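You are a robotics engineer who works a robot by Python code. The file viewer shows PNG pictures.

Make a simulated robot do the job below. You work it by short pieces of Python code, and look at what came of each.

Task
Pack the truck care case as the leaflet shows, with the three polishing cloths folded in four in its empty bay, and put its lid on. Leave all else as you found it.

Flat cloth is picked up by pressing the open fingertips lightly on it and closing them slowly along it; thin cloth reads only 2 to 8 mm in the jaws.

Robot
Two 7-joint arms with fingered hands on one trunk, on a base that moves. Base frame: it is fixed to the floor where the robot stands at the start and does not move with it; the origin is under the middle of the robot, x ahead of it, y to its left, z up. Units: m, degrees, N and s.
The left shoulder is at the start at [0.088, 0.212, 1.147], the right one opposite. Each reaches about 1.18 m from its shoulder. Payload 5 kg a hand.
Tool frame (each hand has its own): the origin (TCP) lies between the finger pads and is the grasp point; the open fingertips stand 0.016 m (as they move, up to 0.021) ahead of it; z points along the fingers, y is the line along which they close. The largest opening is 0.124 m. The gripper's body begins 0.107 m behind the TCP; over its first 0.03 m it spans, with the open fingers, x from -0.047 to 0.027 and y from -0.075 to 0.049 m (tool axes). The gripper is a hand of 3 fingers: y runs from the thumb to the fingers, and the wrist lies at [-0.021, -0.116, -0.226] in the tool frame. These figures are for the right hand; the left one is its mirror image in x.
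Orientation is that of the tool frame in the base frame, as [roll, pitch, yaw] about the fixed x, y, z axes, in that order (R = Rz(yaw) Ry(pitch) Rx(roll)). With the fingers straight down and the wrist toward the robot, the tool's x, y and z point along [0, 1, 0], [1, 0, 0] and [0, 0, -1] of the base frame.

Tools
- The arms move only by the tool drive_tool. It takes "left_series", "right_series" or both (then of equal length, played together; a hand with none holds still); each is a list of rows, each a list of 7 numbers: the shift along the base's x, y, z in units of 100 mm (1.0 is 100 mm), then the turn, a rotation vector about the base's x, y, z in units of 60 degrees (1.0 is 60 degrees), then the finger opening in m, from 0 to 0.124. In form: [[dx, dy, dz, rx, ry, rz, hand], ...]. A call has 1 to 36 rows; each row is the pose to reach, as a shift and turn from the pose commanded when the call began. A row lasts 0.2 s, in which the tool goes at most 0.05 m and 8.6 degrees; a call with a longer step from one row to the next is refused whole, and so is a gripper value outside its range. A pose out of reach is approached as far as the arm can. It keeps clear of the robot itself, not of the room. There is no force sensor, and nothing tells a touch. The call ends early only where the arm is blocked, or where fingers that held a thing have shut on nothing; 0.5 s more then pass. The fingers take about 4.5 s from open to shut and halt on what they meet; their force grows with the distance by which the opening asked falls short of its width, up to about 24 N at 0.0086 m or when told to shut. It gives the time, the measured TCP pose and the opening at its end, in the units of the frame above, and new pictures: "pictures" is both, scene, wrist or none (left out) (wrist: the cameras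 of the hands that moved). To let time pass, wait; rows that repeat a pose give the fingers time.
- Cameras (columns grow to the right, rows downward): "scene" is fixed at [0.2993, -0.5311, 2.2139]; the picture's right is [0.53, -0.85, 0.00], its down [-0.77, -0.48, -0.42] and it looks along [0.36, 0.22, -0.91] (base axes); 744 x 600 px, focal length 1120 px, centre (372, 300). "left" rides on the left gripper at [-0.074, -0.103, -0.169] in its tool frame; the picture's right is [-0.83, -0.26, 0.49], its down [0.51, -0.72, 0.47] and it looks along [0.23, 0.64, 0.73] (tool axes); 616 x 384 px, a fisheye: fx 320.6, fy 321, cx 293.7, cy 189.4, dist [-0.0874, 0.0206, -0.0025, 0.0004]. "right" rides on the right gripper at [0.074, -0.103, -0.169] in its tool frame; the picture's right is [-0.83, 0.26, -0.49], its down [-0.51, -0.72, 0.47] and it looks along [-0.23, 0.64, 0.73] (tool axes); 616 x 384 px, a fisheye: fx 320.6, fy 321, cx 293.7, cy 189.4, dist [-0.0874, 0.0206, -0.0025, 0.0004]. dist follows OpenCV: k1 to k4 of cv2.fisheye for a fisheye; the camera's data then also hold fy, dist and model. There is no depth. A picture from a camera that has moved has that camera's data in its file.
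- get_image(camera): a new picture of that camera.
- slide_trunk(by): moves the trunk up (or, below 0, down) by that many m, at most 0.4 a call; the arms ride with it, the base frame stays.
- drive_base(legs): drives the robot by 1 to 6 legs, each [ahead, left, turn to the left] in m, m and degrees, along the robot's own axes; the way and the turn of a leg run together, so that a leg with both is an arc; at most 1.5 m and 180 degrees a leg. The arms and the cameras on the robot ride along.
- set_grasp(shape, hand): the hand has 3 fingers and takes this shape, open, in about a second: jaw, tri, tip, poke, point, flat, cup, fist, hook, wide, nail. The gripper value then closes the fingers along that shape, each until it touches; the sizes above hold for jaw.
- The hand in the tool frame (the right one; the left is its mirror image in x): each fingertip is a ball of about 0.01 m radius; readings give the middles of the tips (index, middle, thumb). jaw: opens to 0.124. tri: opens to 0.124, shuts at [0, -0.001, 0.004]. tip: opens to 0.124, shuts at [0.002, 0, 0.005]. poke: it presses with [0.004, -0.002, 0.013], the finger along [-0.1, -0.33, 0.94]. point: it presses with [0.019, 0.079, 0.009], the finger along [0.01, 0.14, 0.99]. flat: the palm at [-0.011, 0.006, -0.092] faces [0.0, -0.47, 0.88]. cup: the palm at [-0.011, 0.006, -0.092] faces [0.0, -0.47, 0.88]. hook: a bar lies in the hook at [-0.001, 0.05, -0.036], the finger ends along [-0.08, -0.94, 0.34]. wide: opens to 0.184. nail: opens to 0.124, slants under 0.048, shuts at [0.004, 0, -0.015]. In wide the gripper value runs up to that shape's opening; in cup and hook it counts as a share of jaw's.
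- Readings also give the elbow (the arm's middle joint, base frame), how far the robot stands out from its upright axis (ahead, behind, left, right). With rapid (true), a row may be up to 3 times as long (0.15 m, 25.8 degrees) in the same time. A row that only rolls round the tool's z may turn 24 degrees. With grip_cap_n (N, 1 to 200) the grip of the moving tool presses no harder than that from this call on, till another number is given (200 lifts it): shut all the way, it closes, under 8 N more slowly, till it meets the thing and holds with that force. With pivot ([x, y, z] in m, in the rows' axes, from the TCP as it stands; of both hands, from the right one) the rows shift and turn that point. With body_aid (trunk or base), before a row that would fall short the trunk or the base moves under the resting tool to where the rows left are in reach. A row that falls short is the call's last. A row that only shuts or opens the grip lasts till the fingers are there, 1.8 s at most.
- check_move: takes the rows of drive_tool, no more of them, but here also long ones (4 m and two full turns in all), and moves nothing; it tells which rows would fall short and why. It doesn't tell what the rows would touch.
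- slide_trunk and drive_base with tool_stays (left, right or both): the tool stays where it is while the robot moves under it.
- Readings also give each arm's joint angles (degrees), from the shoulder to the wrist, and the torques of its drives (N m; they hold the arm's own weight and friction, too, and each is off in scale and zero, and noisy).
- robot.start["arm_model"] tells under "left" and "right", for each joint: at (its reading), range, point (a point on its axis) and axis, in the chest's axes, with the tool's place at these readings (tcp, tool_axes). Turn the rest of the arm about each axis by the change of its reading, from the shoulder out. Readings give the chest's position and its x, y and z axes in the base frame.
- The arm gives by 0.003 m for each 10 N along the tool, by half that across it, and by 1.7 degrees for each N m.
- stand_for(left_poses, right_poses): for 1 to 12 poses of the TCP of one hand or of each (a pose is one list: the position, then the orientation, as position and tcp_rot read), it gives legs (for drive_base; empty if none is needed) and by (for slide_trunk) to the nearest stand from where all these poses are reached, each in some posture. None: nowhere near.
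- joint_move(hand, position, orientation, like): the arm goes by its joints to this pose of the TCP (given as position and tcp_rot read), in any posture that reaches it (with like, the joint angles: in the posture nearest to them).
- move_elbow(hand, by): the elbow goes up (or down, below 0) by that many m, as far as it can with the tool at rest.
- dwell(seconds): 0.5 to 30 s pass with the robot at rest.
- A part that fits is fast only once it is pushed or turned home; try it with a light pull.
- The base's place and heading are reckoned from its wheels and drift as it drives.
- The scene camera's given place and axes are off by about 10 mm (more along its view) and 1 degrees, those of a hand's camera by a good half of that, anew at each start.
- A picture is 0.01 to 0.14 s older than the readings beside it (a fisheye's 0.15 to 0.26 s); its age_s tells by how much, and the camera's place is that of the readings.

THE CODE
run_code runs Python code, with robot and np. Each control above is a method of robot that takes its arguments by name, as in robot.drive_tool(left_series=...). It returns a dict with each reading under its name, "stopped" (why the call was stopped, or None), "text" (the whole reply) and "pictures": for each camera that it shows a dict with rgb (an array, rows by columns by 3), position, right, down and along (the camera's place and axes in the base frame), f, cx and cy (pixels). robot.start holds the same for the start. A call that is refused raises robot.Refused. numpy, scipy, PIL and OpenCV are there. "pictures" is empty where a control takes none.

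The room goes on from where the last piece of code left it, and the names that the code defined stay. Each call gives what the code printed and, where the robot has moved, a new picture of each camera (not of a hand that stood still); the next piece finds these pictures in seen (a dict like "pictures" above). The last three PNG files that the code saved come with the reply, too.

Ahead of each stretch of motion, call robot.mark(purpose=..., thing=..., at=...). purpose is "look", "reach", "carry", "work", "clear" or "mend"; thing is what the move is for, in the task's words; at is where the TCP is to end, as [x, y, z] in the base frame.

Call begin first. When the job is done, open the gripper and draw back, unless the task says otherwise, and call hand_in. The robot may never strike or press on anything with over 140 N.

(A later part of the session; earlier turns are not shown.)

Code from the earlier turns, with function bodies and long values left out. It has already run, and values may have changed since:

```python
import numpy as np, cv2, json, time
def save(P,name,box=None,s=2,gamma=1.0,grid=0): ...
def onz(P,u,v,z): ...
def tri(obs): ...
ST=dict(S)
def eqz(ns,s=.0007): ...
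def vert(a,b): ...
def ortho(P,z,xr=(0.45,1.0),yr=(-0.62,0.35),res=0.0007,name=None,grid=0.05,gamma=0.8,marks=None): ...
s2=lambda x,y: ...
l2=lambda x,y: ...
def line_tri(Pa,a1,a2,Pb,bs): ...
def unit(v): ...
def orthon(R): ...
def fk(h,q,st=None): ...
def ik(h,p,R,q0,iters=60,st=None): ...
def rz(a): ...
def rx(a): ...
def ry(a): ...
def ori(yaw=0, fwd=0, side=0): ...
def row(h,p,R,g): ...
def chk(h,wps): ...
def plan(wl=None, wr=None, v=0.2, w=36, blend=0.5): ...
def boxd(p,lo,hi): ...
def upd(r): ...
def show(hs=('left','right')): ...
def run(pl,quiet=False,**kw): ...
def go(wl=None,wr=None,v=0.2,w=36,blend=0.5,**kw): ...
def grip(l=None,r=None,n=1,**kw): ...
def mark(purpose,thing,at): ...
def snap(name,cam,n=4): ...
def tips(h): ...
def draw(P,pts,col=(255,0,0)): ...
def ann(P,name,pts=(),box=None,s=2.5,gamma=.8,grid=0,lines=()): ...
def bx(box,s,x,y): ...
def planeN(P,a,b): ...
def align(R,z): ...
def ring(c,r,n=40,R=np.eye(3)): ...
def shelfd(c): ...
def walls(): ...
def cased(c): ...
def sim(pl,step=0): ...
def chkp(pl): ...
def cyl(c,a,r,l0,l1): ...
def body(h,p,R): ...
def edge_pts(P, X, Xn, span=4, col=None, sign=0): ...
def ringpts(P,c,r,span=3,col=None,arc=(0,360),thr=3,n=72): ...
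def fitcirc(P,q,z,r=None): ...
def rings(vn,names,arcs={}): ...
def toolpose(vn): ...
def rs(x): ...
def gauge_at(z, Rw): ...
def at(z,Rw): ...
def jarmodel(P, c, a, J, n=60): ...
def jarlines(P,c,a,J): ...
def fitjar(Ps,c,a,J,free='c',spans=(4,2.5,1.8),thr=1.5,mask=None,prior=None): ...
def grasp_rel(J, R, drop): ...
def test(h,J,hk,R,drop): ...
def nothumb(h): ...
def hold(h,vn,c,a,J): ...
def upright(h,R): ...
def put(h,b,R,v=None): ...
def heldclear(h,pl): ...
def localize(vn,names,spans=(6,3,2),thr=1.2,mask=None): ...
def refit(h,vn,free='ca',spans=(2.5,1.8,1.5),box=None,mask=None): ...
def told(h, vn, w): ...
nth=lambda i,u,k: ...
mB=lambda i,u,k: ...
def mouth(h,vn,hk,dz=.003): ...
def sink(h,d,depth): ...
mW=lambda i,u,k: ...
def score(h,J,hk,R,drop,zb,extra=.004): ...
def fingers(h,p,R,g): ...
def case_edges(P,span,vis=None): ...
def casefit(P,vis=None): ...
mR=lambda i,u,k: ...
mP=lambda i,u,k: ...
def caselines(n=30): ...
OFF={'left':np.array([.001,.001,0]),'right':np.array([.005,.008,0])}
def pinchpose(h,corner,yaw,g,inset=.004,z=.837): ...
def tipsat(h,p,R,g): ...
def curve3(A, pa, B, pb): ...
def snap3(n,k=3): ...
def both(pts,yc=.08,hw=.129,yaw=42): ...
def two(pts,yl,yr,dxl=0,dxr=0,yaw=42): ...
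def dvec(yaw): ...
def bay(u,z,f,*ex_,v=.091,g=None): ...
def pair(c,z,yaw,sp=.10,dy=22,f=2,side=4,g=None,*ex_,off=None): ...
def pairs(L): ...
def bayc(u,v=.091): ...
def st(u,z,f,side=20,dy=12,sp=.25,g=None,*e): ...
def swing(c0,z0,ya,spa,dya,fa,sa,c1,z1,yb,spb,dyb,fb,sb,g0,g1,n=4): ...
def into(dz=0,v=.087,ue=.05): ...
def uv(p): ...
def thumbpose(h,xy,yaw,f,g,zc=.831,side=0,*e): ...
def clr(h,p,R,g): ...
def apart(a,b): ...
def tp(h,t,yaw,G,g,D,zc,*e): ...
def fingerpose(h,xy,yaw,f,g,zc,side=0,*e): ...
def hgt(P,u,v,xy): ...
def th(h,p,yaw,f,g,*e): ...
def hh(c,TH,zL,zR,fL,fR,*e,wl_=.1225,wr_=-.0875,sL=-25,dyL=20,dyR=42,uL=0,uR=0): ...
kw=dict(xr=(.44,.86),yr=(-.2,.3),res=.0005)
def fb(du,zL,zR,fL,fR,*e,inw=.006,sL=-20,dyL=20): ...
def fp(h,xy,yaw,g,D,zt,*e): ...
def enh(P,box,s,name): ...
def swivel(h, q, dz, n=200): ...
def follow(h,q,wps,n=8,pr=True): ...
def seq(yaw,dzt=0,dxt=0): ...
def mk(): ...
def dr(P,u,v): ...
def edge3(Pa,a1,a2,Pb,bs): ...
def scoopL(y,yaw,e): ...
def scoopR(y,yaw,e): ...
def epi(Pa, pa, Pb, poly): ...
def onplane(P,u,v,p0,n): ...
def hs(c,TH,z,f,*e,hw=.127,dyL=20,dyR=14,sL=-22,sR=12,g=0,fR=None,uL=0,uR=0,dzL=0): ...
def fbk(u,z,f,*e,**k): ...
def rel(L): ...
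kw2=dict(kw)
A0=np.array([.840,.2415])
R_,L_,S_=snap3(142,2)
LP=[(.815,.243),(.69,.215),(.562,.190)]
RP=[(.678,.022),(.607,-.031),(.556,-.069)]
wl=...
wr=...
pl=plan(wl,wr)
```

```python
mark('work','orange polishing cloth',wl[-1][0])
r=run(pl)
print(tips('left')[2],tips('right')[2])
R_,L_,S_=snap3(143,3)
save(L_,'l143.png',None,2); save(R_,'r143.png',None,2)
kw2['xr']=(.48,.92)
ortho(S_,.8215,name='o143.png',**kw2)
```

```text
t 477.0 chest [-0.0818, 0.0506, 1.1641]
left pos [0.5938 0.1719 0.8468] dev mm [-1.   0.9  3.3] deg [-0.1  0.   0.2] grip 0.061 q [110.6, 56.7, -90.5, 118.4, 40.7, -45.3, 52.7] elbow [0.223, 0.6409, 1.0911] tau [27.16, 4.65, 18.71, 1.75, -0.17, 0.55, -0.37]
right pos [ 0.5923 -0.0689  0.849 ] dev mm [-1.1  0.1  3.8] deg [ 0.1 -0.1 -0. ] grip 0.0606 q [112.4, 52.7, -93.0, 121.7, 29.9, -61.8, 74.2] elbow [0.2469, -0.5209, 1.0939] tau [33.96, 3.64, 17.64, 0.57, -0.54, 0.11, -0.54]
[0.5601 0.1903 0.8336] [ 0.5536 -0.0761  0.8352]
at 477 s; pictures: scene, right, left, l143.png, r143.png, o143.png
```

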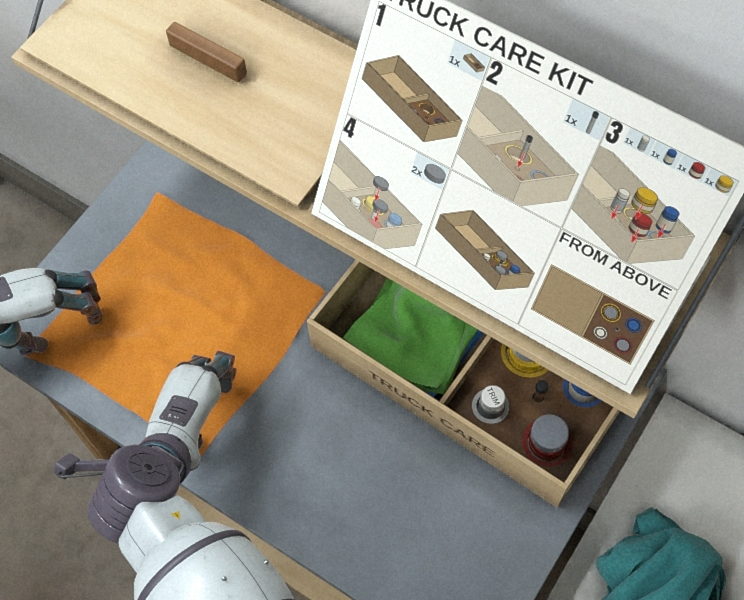

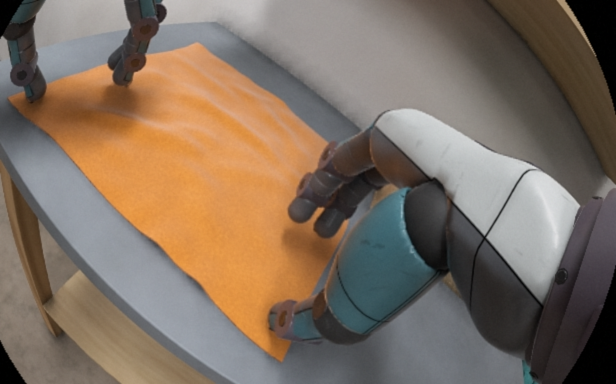

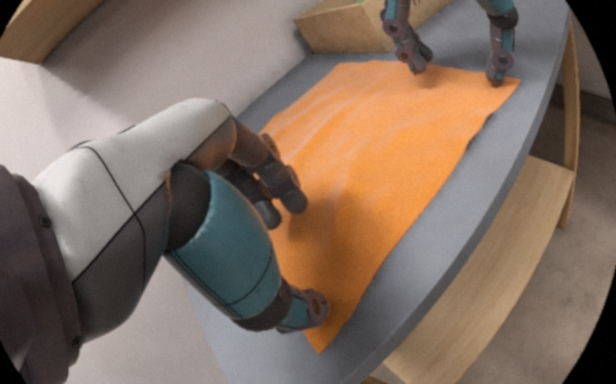

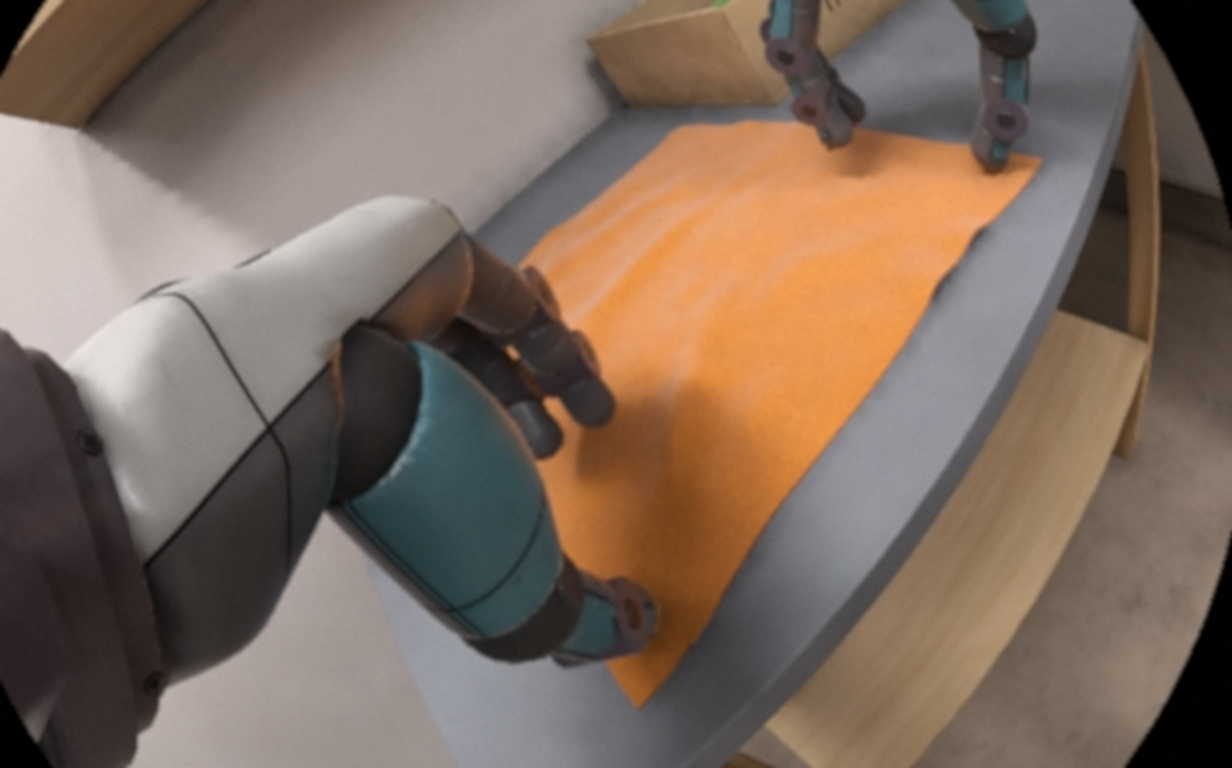

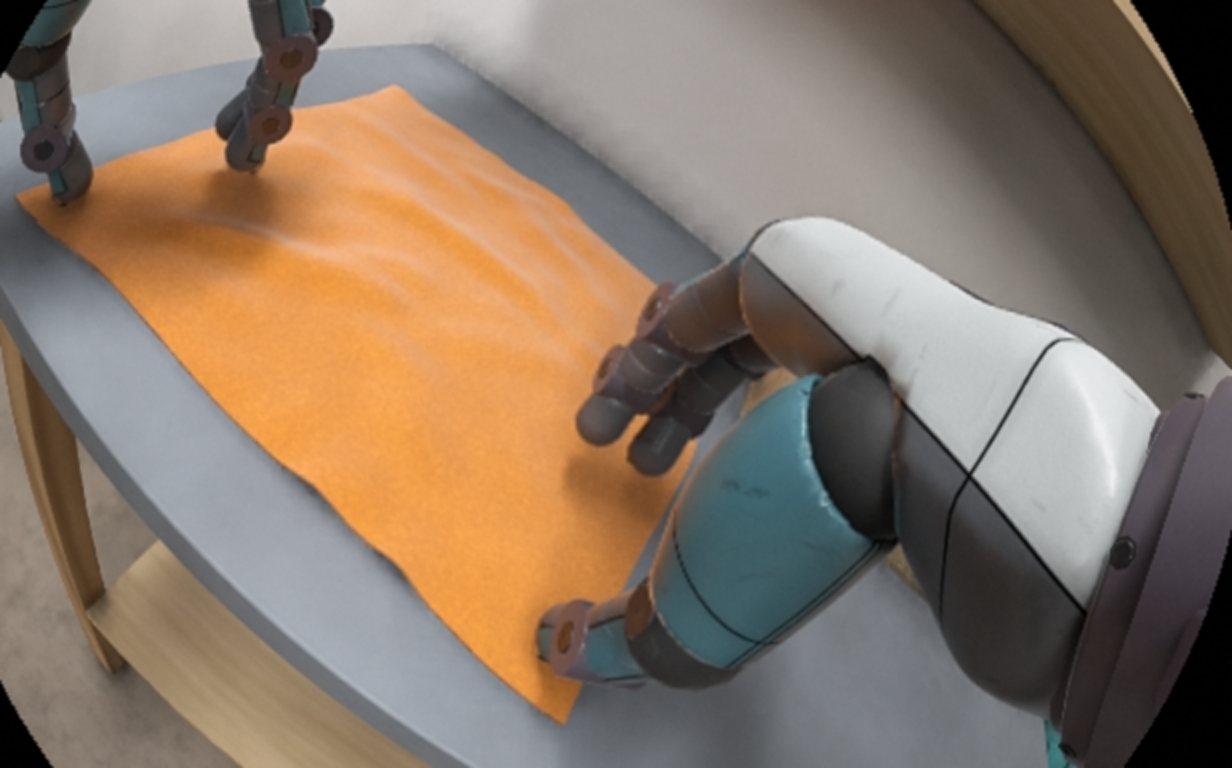

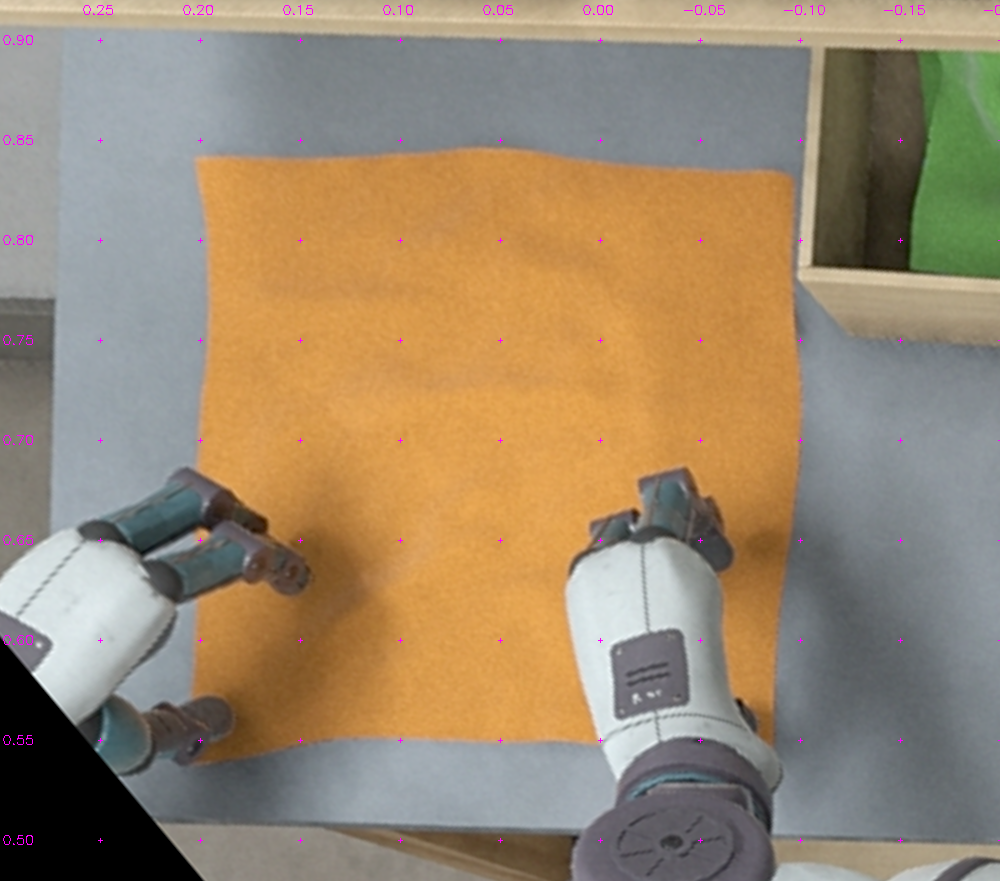

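```python
print(onz(L_,320,355,.8225),onz(R_,283,362,.8225))
a0=np.array([.585,.160]); a1=np.array([.521,.161]); b0=np.array([.584,-.050]); b1=np.array([.516,-.048])
wl=[thumbpose('left',(.561,.190),-28,12,.06,.841,0,.06),fingerpose('left',(.605,.158),-28,2,.06,.847,0,.10),fingerpose('left',a0,-28,-7,.06,.839,0,.10),fingerpose('left',a0,-28,-7,.06,.8277,0,.035),
    fingerpose('left',a0,-28,-7,.06,.8277,0,.035,.15),fingerpose('left',a1,-28,-7,.06,.8277,0,.07)]
wr=[thumbpose('right',(.555,-.069),11,12,.06,.842,0,.06),fingerpose('right',(.605,-.051),10,2,.06,.848,0,.10),fingerpose('right',b0,10,-7,.06,.840,0,.10),fingerpose('right',b0,10,-7,.06,.8303,0,.035),
    fingerpose('right',b0,10,-7,.06,.8303,0,.035,.15),fingerpose('right',b1,10,-7,.06,.8303,0,.07)]
pl=plan(wl,wr,blend=.25); sim(pl,0)
mark('work','orange polishing cloth',wl[-1][0])
r=run(pl)
R_,L_,S_=snap3(144,3)
save(L_,'l144.png',None,2); save(R_,'r144.png',None,2)
ortho(S_,.8215,name='o144.png',**kw)
```

```text
[0.5382 0.2103 0.8225] [ 0.5321 -0.0849  0.8225]
left 15 rows; clear shelf 0.234 case 0.306 fingers-case 0.278 table 0.069; ik err 0.0001; max dq 5 [118.  56. -95. 125.  61. -63.  48.]
right 15 rows; clear shelf 0.244 case 0.133 fingers-case 0.105 table 0.072; ik err 0.0001; max dq 5 [117.  52. -94. 128.  54. -74.  71.]
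 hands apart: min 0.110 at row 14, end 0.110
t 480.4 chest [-0.0814, 0.0504, 1.1641]
left pos [0.487  0.1779 0.8405] dev mm [ 1.1 -0.2  3. ] deg [-0.3 -0.8  0.1] grip 0.0603 q [118.0, 56.1, -95.0, 125.3, 59.9, -62.3, 48.7] elbow [0.2319, 0.6393, 1.1261] tau [26.73, 2.59, 17.59, 1.25, -0.07, 0.27, -0.43]
right pos [ 0.4784 -0.0624  0.8424] dev mm [ 0.6 -0.4  2.3] deg [ 0.1 -0.5 -0. ] grip 0.0608 q [117.1, 52.1, -93.9, 128.0, 53.3, -74.3, 71.4] elbow [0.2551, -0.5169, 1.1188] tau [34.08, 1.81, 18.13, 0.73, -0.21, 0.3, -0.34]
at 481 s; pictures: scene, right, left, l144.png, r144.png, o144.png
```

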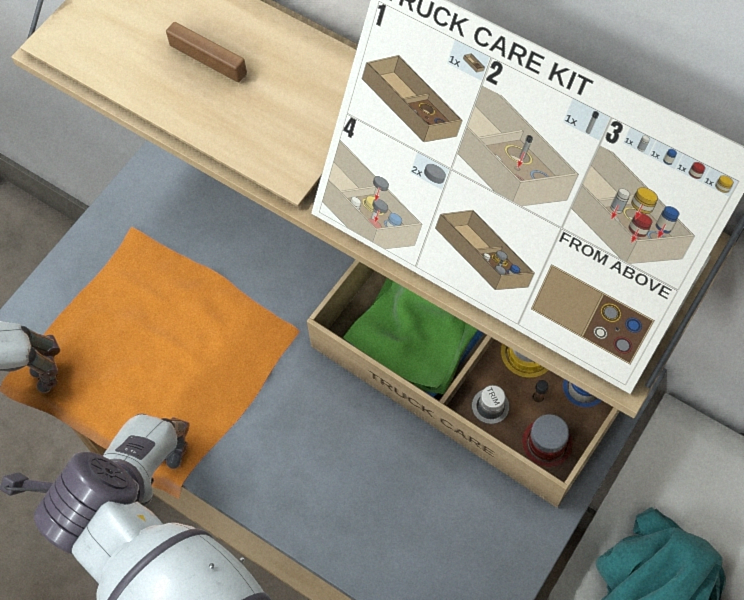

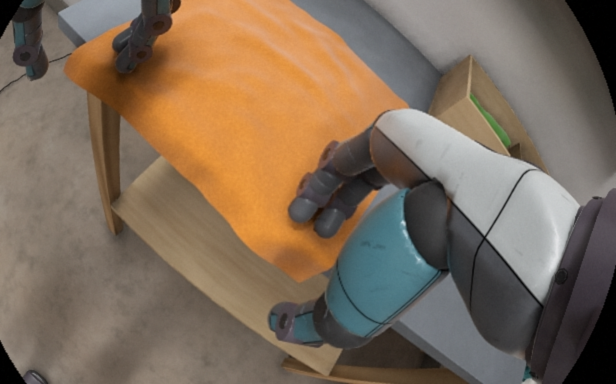

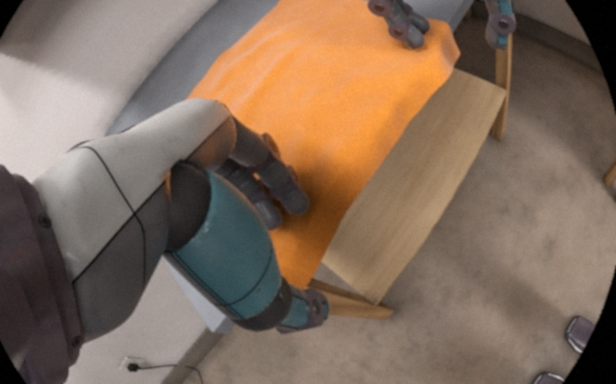

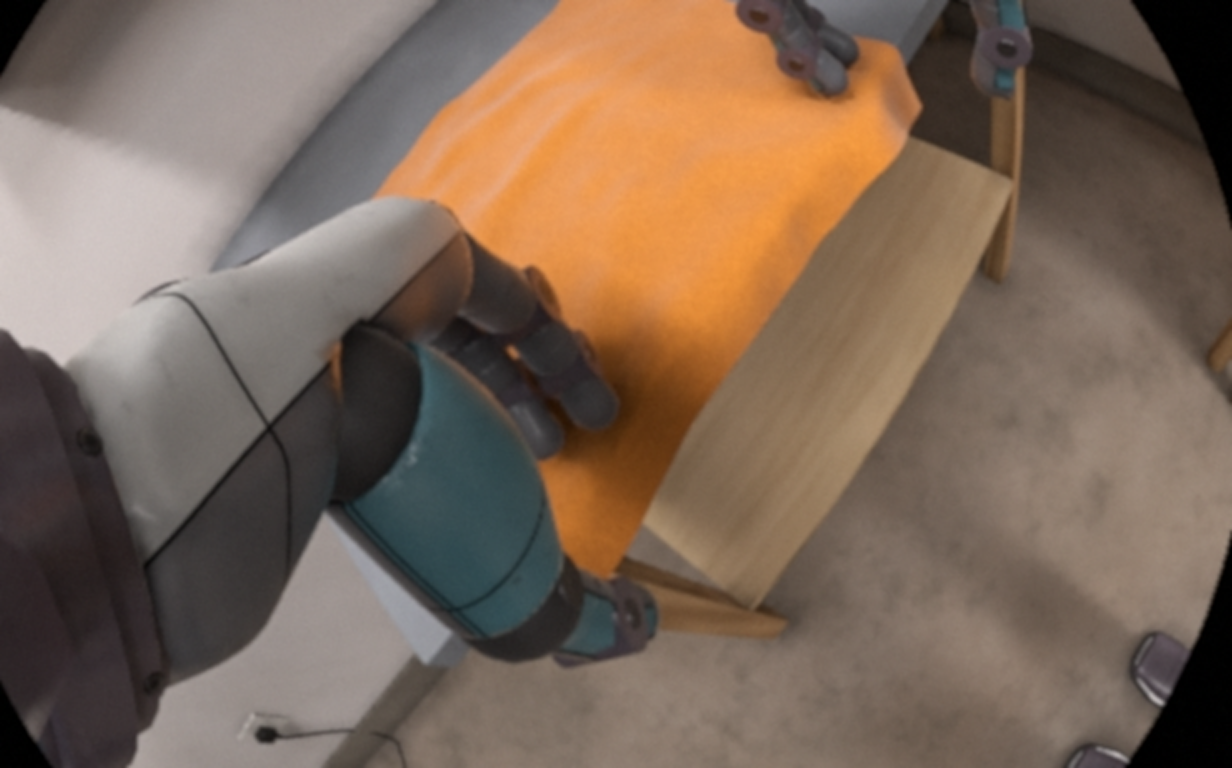

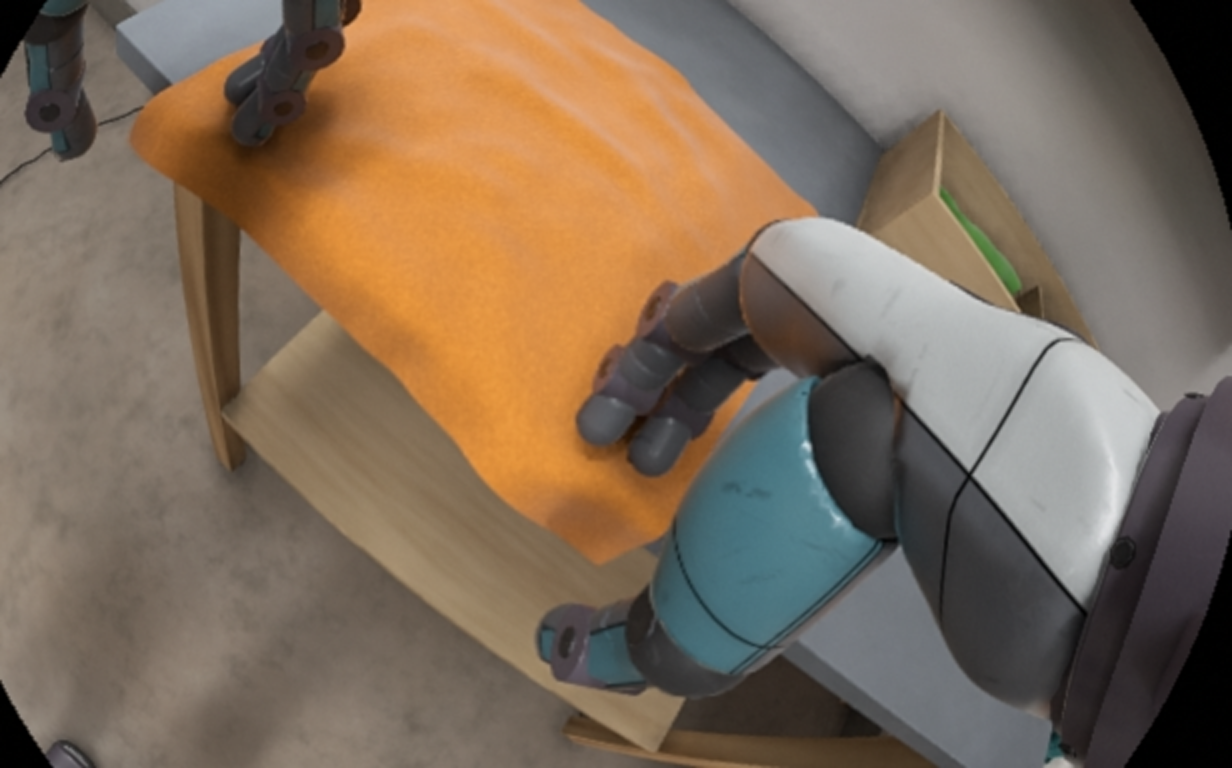

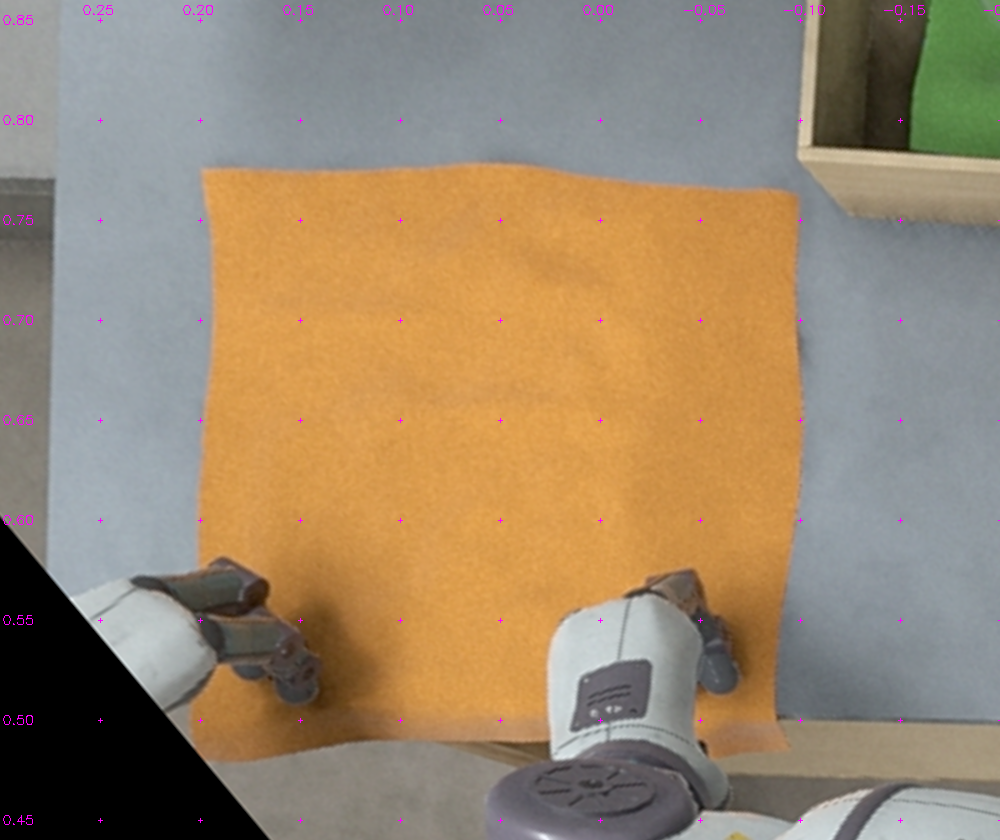

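```python
yl_,yr_=.188,-.070
S0L=th('left',(.517,yl_-.006,.760),-28,66,.08,.06); S0R=th('right',(.505,yr_,.760),10,66,.08,.06)
wl=[fingerpose('left',(.520,.161),-28,5,.064,.838),fingerpose('left',(.513,.165),-28,35,.074,.846),fingerpose('left',(.515,.174),-28,66,.08,.851),S0L]
wr=[fingerpose('right',(.515,-.049),10,5,.064,.838),fingerpose('right',(.512,-.057),10,35,.074,.846),fingerpose('right',(.510,-.065),10,66,.08,.851),S0R]
pl=plan(wl,wr); sim(pl,4)
mark('reach','orange polishing cloth',S0L[0])
r=run(pl)
R_,L_,S_=snap3(145,3)
save(L_,'l145.png',None,2); save(R_,'r145.png',None,2)
```

```text
left 0 [0.485 0.178 0.838] [118.  57. -95. 126.  59. -62.  49.] elbow [0.23 0.64 1.12] wrist [0.413 0.241 1.073] shelf 0.303 case 0.345 fing 0.330
left 4 [0.479 0.181 0.832] [105.  66. -93. 135.  23. -47.  66.] elbow [0.15 0.68 1.08] wrist [0.33  0.285 1.011] shelf 0.346 case 0.384 fing 0.345
left 8 [0.481 0.184 0.818] [ 79.  69. -83. 133. -38. -39. 101.] elbow [0.09 0.7  1.02] wrist [0.278 0.316 0.896] shelf 0.368 case 0.421 fing 0.358
left 12 [0.502 0.182 0.808] [ 67.  64. -78. 123. -81. -47. 131.] elbow [0.08 0.68 0.96] wrist [0.288 0.319 0.795] shelf 0.370 case 0.428 fing 0.355
left 16 [0.531 0.173 0.808] [ 69.  61. -77. 119. -80. -45. 131.] elbow [0.1  0.66 0.95] wrist [0.317 0.311 0.794] shelf 0.352 case 0.402 fing 0.331
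left 17 rows; clear shelf 0.303 case 0.345 fingers-case 0.330 table 0.020; ik err 0.0001; max dq 16 [ 69.  61. -77. 119. -80. -45. 131.]
right 0 [ 0.477 -0.062  0.84 ] [117.  52. -94. 129.  52. -74.  72.] elbow [ 0.25 -0.52  1.12] wrist [ 0.389 -0.099  1.076] shelf 0.316 case 0.218 fing 0.205
right 4 [ 0.473 -0.067  0.832] [108.  58. -97. 139.  14. -72.  86.] elbow [ 0.21 -0.55  1.08] wrist [ 0.299 -0.119  1.011] shelf 0.348 case 0.254 fing 0.217
right 8 [ 0.476 -0.073  0.818] [  93.   60. -102.  138.  -34.  -72.  101.] elbow [ 0.17 -0.56  1.01] wrist [ 0.242 -0.136  0.896] shelf 0.369 case 0.285 fing 0.224
right 12 [ 0.494 -0.076  0.808] [  85.   56. -103.  127.  -64.  -77.  114.] elbow [ 0.16 -0.54  0.97] wrist [ 0.249 -0.141  0.795] shelf 0.372 case 0.289 fing 0.218
right 16 [ 0.521 -0.074  0.808] [  87.   55. -102.  124.  -63.  -76.  115.] elbow [ 0.17 -0.53  0.97] wrist [ 0.276 -0.139  0.794] shelf 0.356 case 0.263 fing 0.191
right 17 rows; clear shelf 0.316 case 0.218 fingers-case 0.191 table 0.031; ik err 0.0001; max dq 12 [  87.   55. -102.  124.  -63.  -76.  115.]
 hands apart: min 0.113 at row 0, end 0.190
t 484.6 chest [-0.0807, 0.0506, 1.1641]
left pos [0.5309 0.1731 0.8079] dev mm [-0.   0.   0.1] deg [-0.1  0.2 -0.2] grip 0.0806 q [68.5, 61.2, -76.9, 119.6, -80.1, -44.8, 131.4] elbow [0.0971, 0.664, 0.9461] tau [21.31, 23.41, 19.09, 9.96, -0.91, -0.68, -0.15]
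right pos [ 0.5214 -0.0742  0.8082] dev mm [0.  0.2 0.4] deg [ 0.1  0.  -0. ] grip 0.0774 q [86.3, 55.1, -101.8, 124.1, -62.9, -75.5, 115.0] elbow [0.1729, -0.5341, 0.968] tau [28.77, 12.14, 16.31, 7.55, -1.39, -0.69, -0.14]
at 485 s; pictures: scene, right, left, l145.png, r145.png
```

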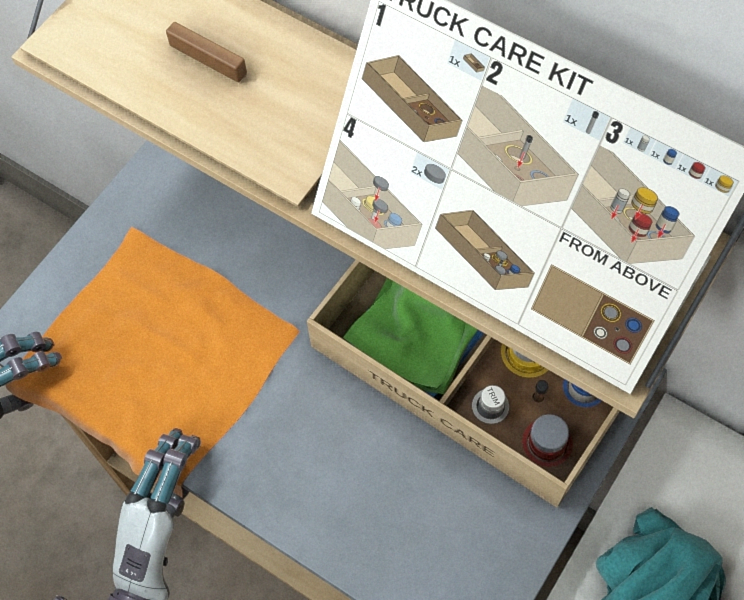

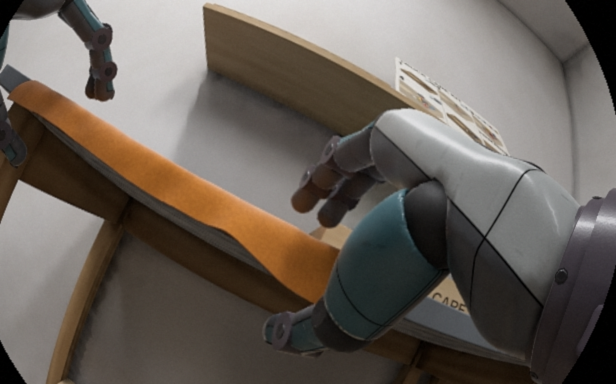

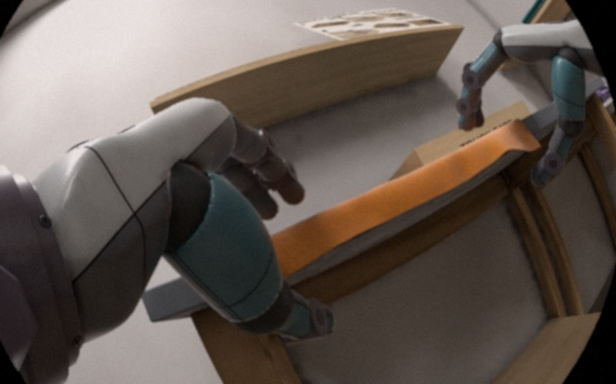

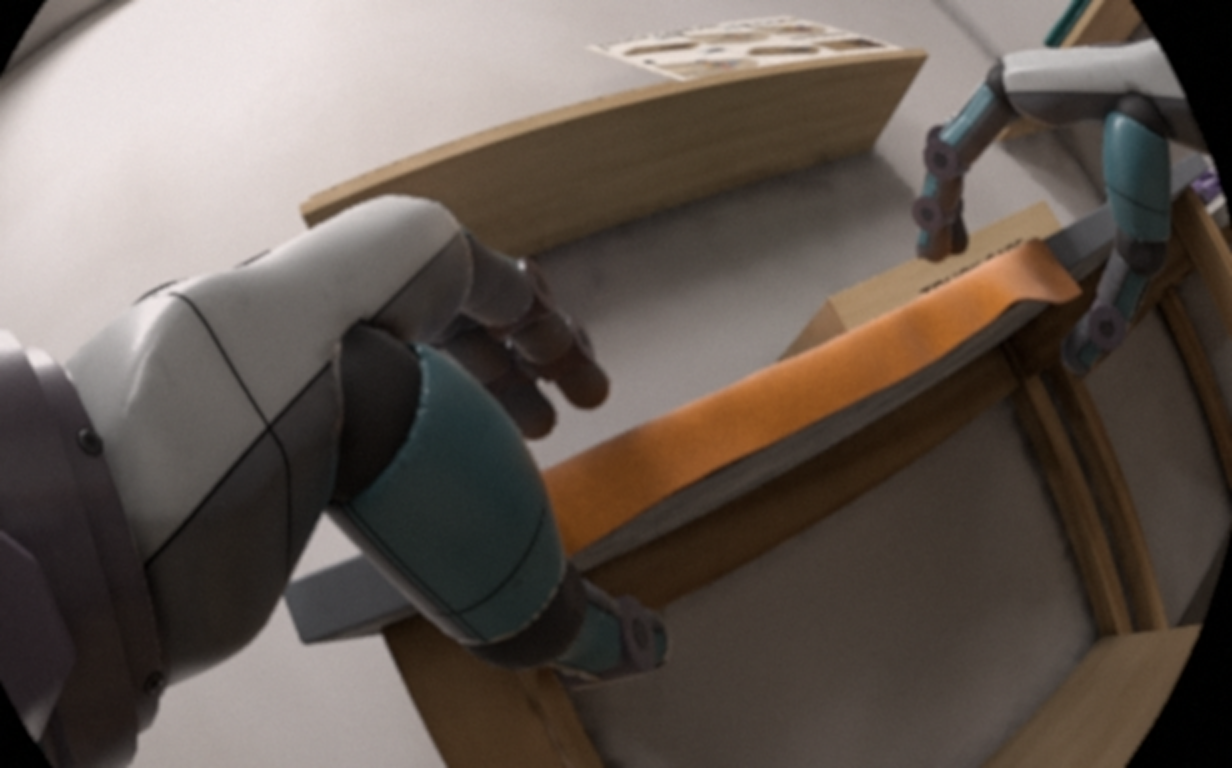

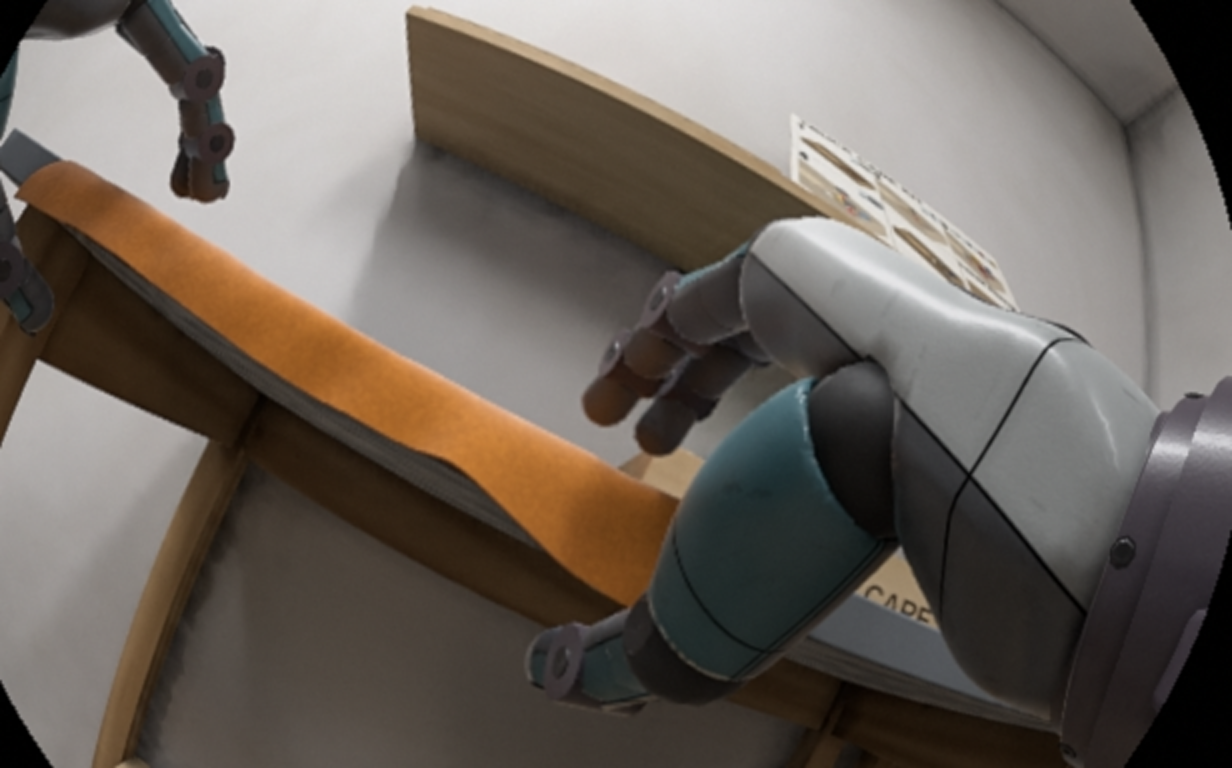

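```python
SL=[th('left',(.514,yl_-.004,.774),-28,66,.069,.05,.45),th('left',(.503,yl_-.001,.786),-28,66,.055,.05,.55),
    th('left',(.494,yl_,.800),-28,66,.04,.05,.55),th('left',(.493,yl_,.815),-28,66,.02,.05,.75),th('left',(.493,yl_,.8185),-28,66,0,.05,.8)]
SR=[th('right',(.505,yr_,.774),10,66,.069,.05,.45),th('right',(.495,yr_,.786),10,66,.055,.05,.55),
    th('right',(.485,yr_,.800),10,66,.04,.05,.55),th('right',(.484,yr_,.815),10,66,.02,.05,.75),th('right',(.484,yr_,.8185),10,66,0,.05,.8)]
SL.append(SL[-1][:3]+(.05,.6)); SR.append(SR[-1][:3]+(.05,.6))
pl=plan(SL,SR,blend=.3); sim(pl,0)
mark('reach','orange polishing cloth',SL[-1][0])
r=run(pl)
R_,L_,S_=snap3(146,2)
save(L_,'l146.png',None,2); save(R_,'r146.png',None,2)
print(ST['left_fingertips'],ST['right_fingertips'])
```

```text
left 20 rows; clear shelf 0.354 case 0.403 fingers-case 0.333 table 0.021; ik err 0.0000; max dq 1 [ 67.  66. -77. 126. -80. -47. 130.]
right 20 rows; clear shelf 0.357 case 0.263 fingers-case 0.193 table 0.033; ik err 0.0000; max dq 1 [  86.   58. -103.  130.  -64.  -78.  112.]
 hands apart: min 0.191 at row 0, end 0.210
t 489.0 chest [-0.0808, 0.0504, 1.1626]
left pos [0.4928 0.1873 0.8305] dev mm [0.3 0.6 0.8] deg [-0.   0.1 -0.1] grip 0.0 q [67.6, 66.2, -77.4, 125.9, -79.3, -46.5, 129.9] elbow [0.073, 0.685, 0.9708] tau [19.34, 24.01, 16.82, 10.03, -0.96, -0.56, -0.27]
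right pos [ 0.4847 -0.0775  0.8308] dev mm [ 0.3 -0.3  1.1] deg [0.1 0.  0.1] grip 0.0 q [86.8, 57.8, -103.5, 130.4, -63.3, -77.9, 112.0] elbow [0.16, -0.5482, 0.977] tau [25.94, 11.68, 15.16, 8.1, -1.54, -0.73, -0.22]
[[-0.0129, 0.0032, 0.0055], [0.0127, 0.0054, 0.0058], [-0.0005, -0.0111, 0.0041]] [[0.0123, 0.0027, 0.0051], [-0.0131, 0.0025, 0.0051], [0.0008, -0.0107, 0.0043]]
at 489 s; pictures: scene, right, left, l146.png, r146.png
```

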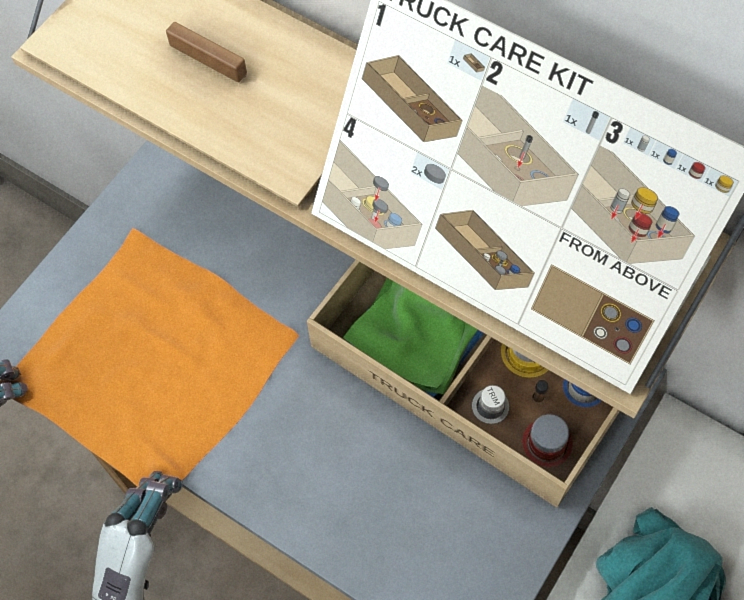

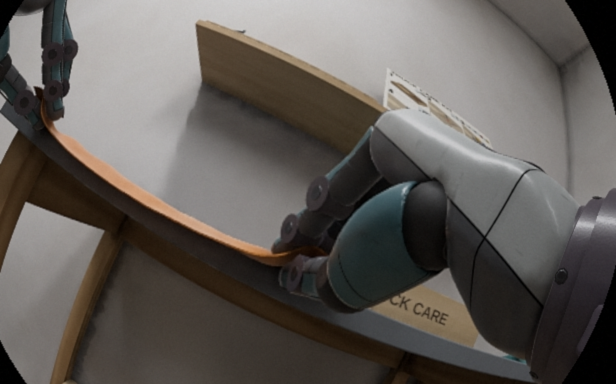

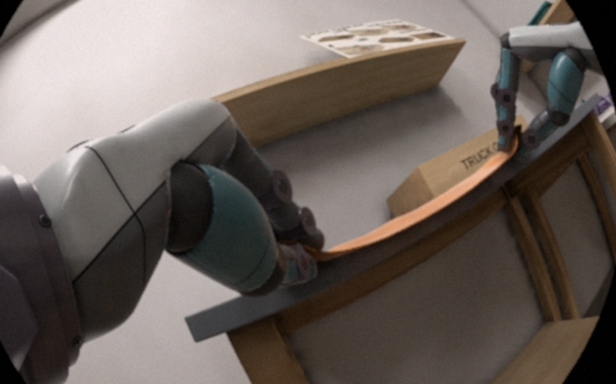

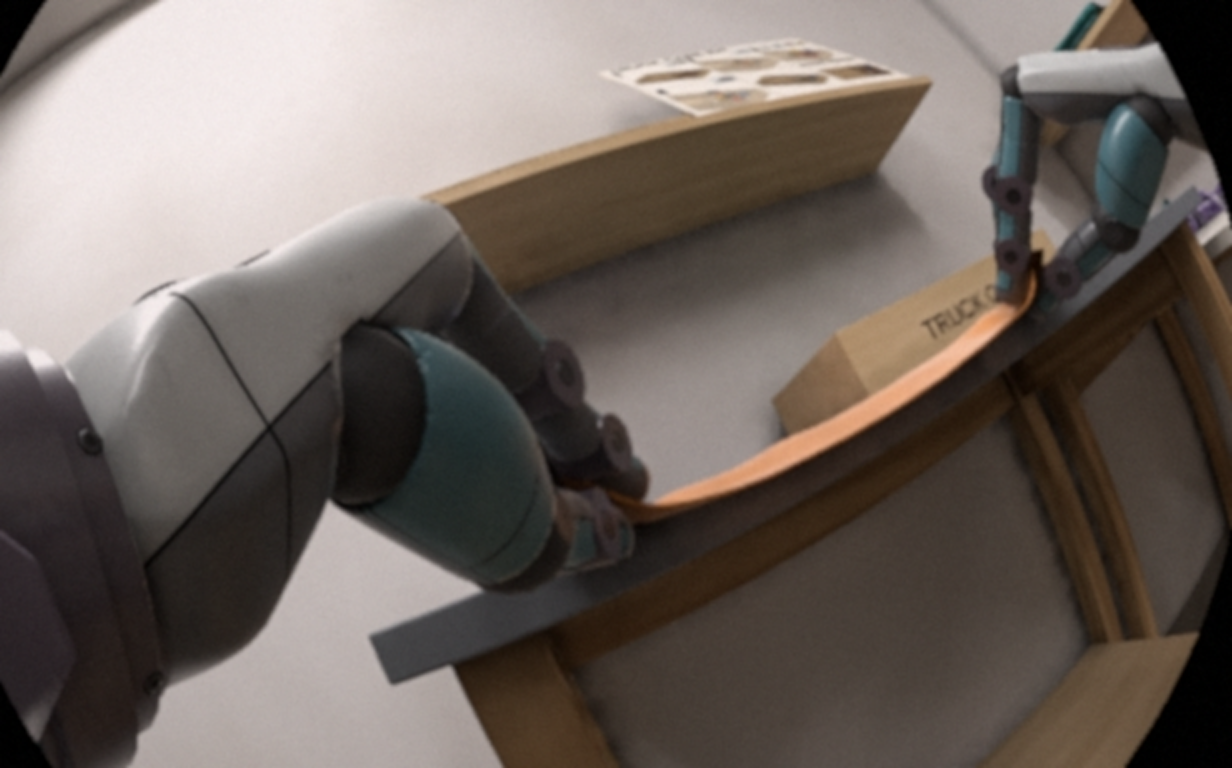

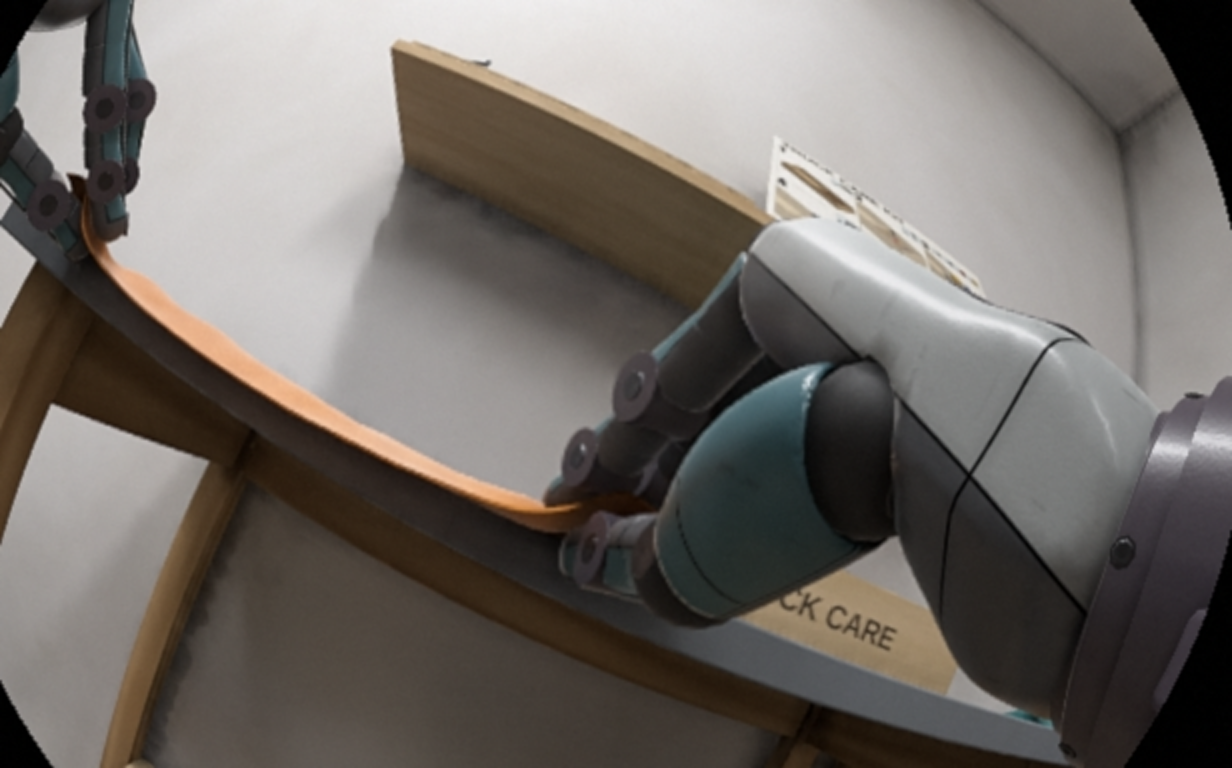

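```python
W=[hs((.51,.060),-1.8,.885,52,.14,hw=.128,dyL=25,dyR=17,sL=-4,sR=2),hs((.528,.069),-1,.985,25,.18,hw=.128,dyL=22,dyR=22,sL=-14,sR=8),hs((.49,.088),0,1.085,6,.18,hw=.128,dyR=21),hs((.455,.095),0,1.118,2,.12,hw=.128,dyR=20)]
wl=[w[0] for w in W]; wr=[w[1] for w in W]
pl=plan(wl,wr); sim(pl,0)
mark('work','orange polishing cloth',wl[-1][0])
r=run(pl)
R_,L_,S_=snap3(147,3)
save(L_,'l147.png',None,2); save(R_,'r147.png',None,2)
```

```text
left 16 rows; clear shelf 0.210 case 0.412 fingers-case 0.366 table 0.063; ik err 0.0002; max dq 19 [142.  72. -89. 127.  97. -59.  46.]
right 16 rows; clear shelf 0.207 case 0.253 fingers-case 0.212 table 0.075; ik err 0.0001; max dq 16 [151.  58. -97. 129.  87. -62.  60.]
 hands apart: min 0.210 at row 15, end 0.210
t 493.1 chest [-0.0805, 0.0505, 1.1632]
left pos [0.4548 0.2222 1.1182] dev mm [0.8 0.2 0.2] deg [-0.2 -0.1 -0. ] grip 0.0 q [138.9, 71.6, -85.1, 126.7, 96.9, -59.6, 46.0] elbow [0.1141, 0.7041, 1.2071] tau [23.28, -7.38, 20.66, -5.52, -0.37, 1.17, -0.49]
right pos [ 0.4554 -0.0402  1.1183] dev mm [0.6 0.1 0.3] deg [ 0.  -0.3 -0.1] grip 0.0 q [150.5, 58.3, -95.8, 129.1, 86.5, -62.4, 60.3] elbow [0.1858, -0.5501, 1.2801] tau [31.87, -8.11, 19.78, -7.55, -0.71, 1.04, -0.42]
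at 494 s; pictures: scene, right, left, l147.png, r147.png
```

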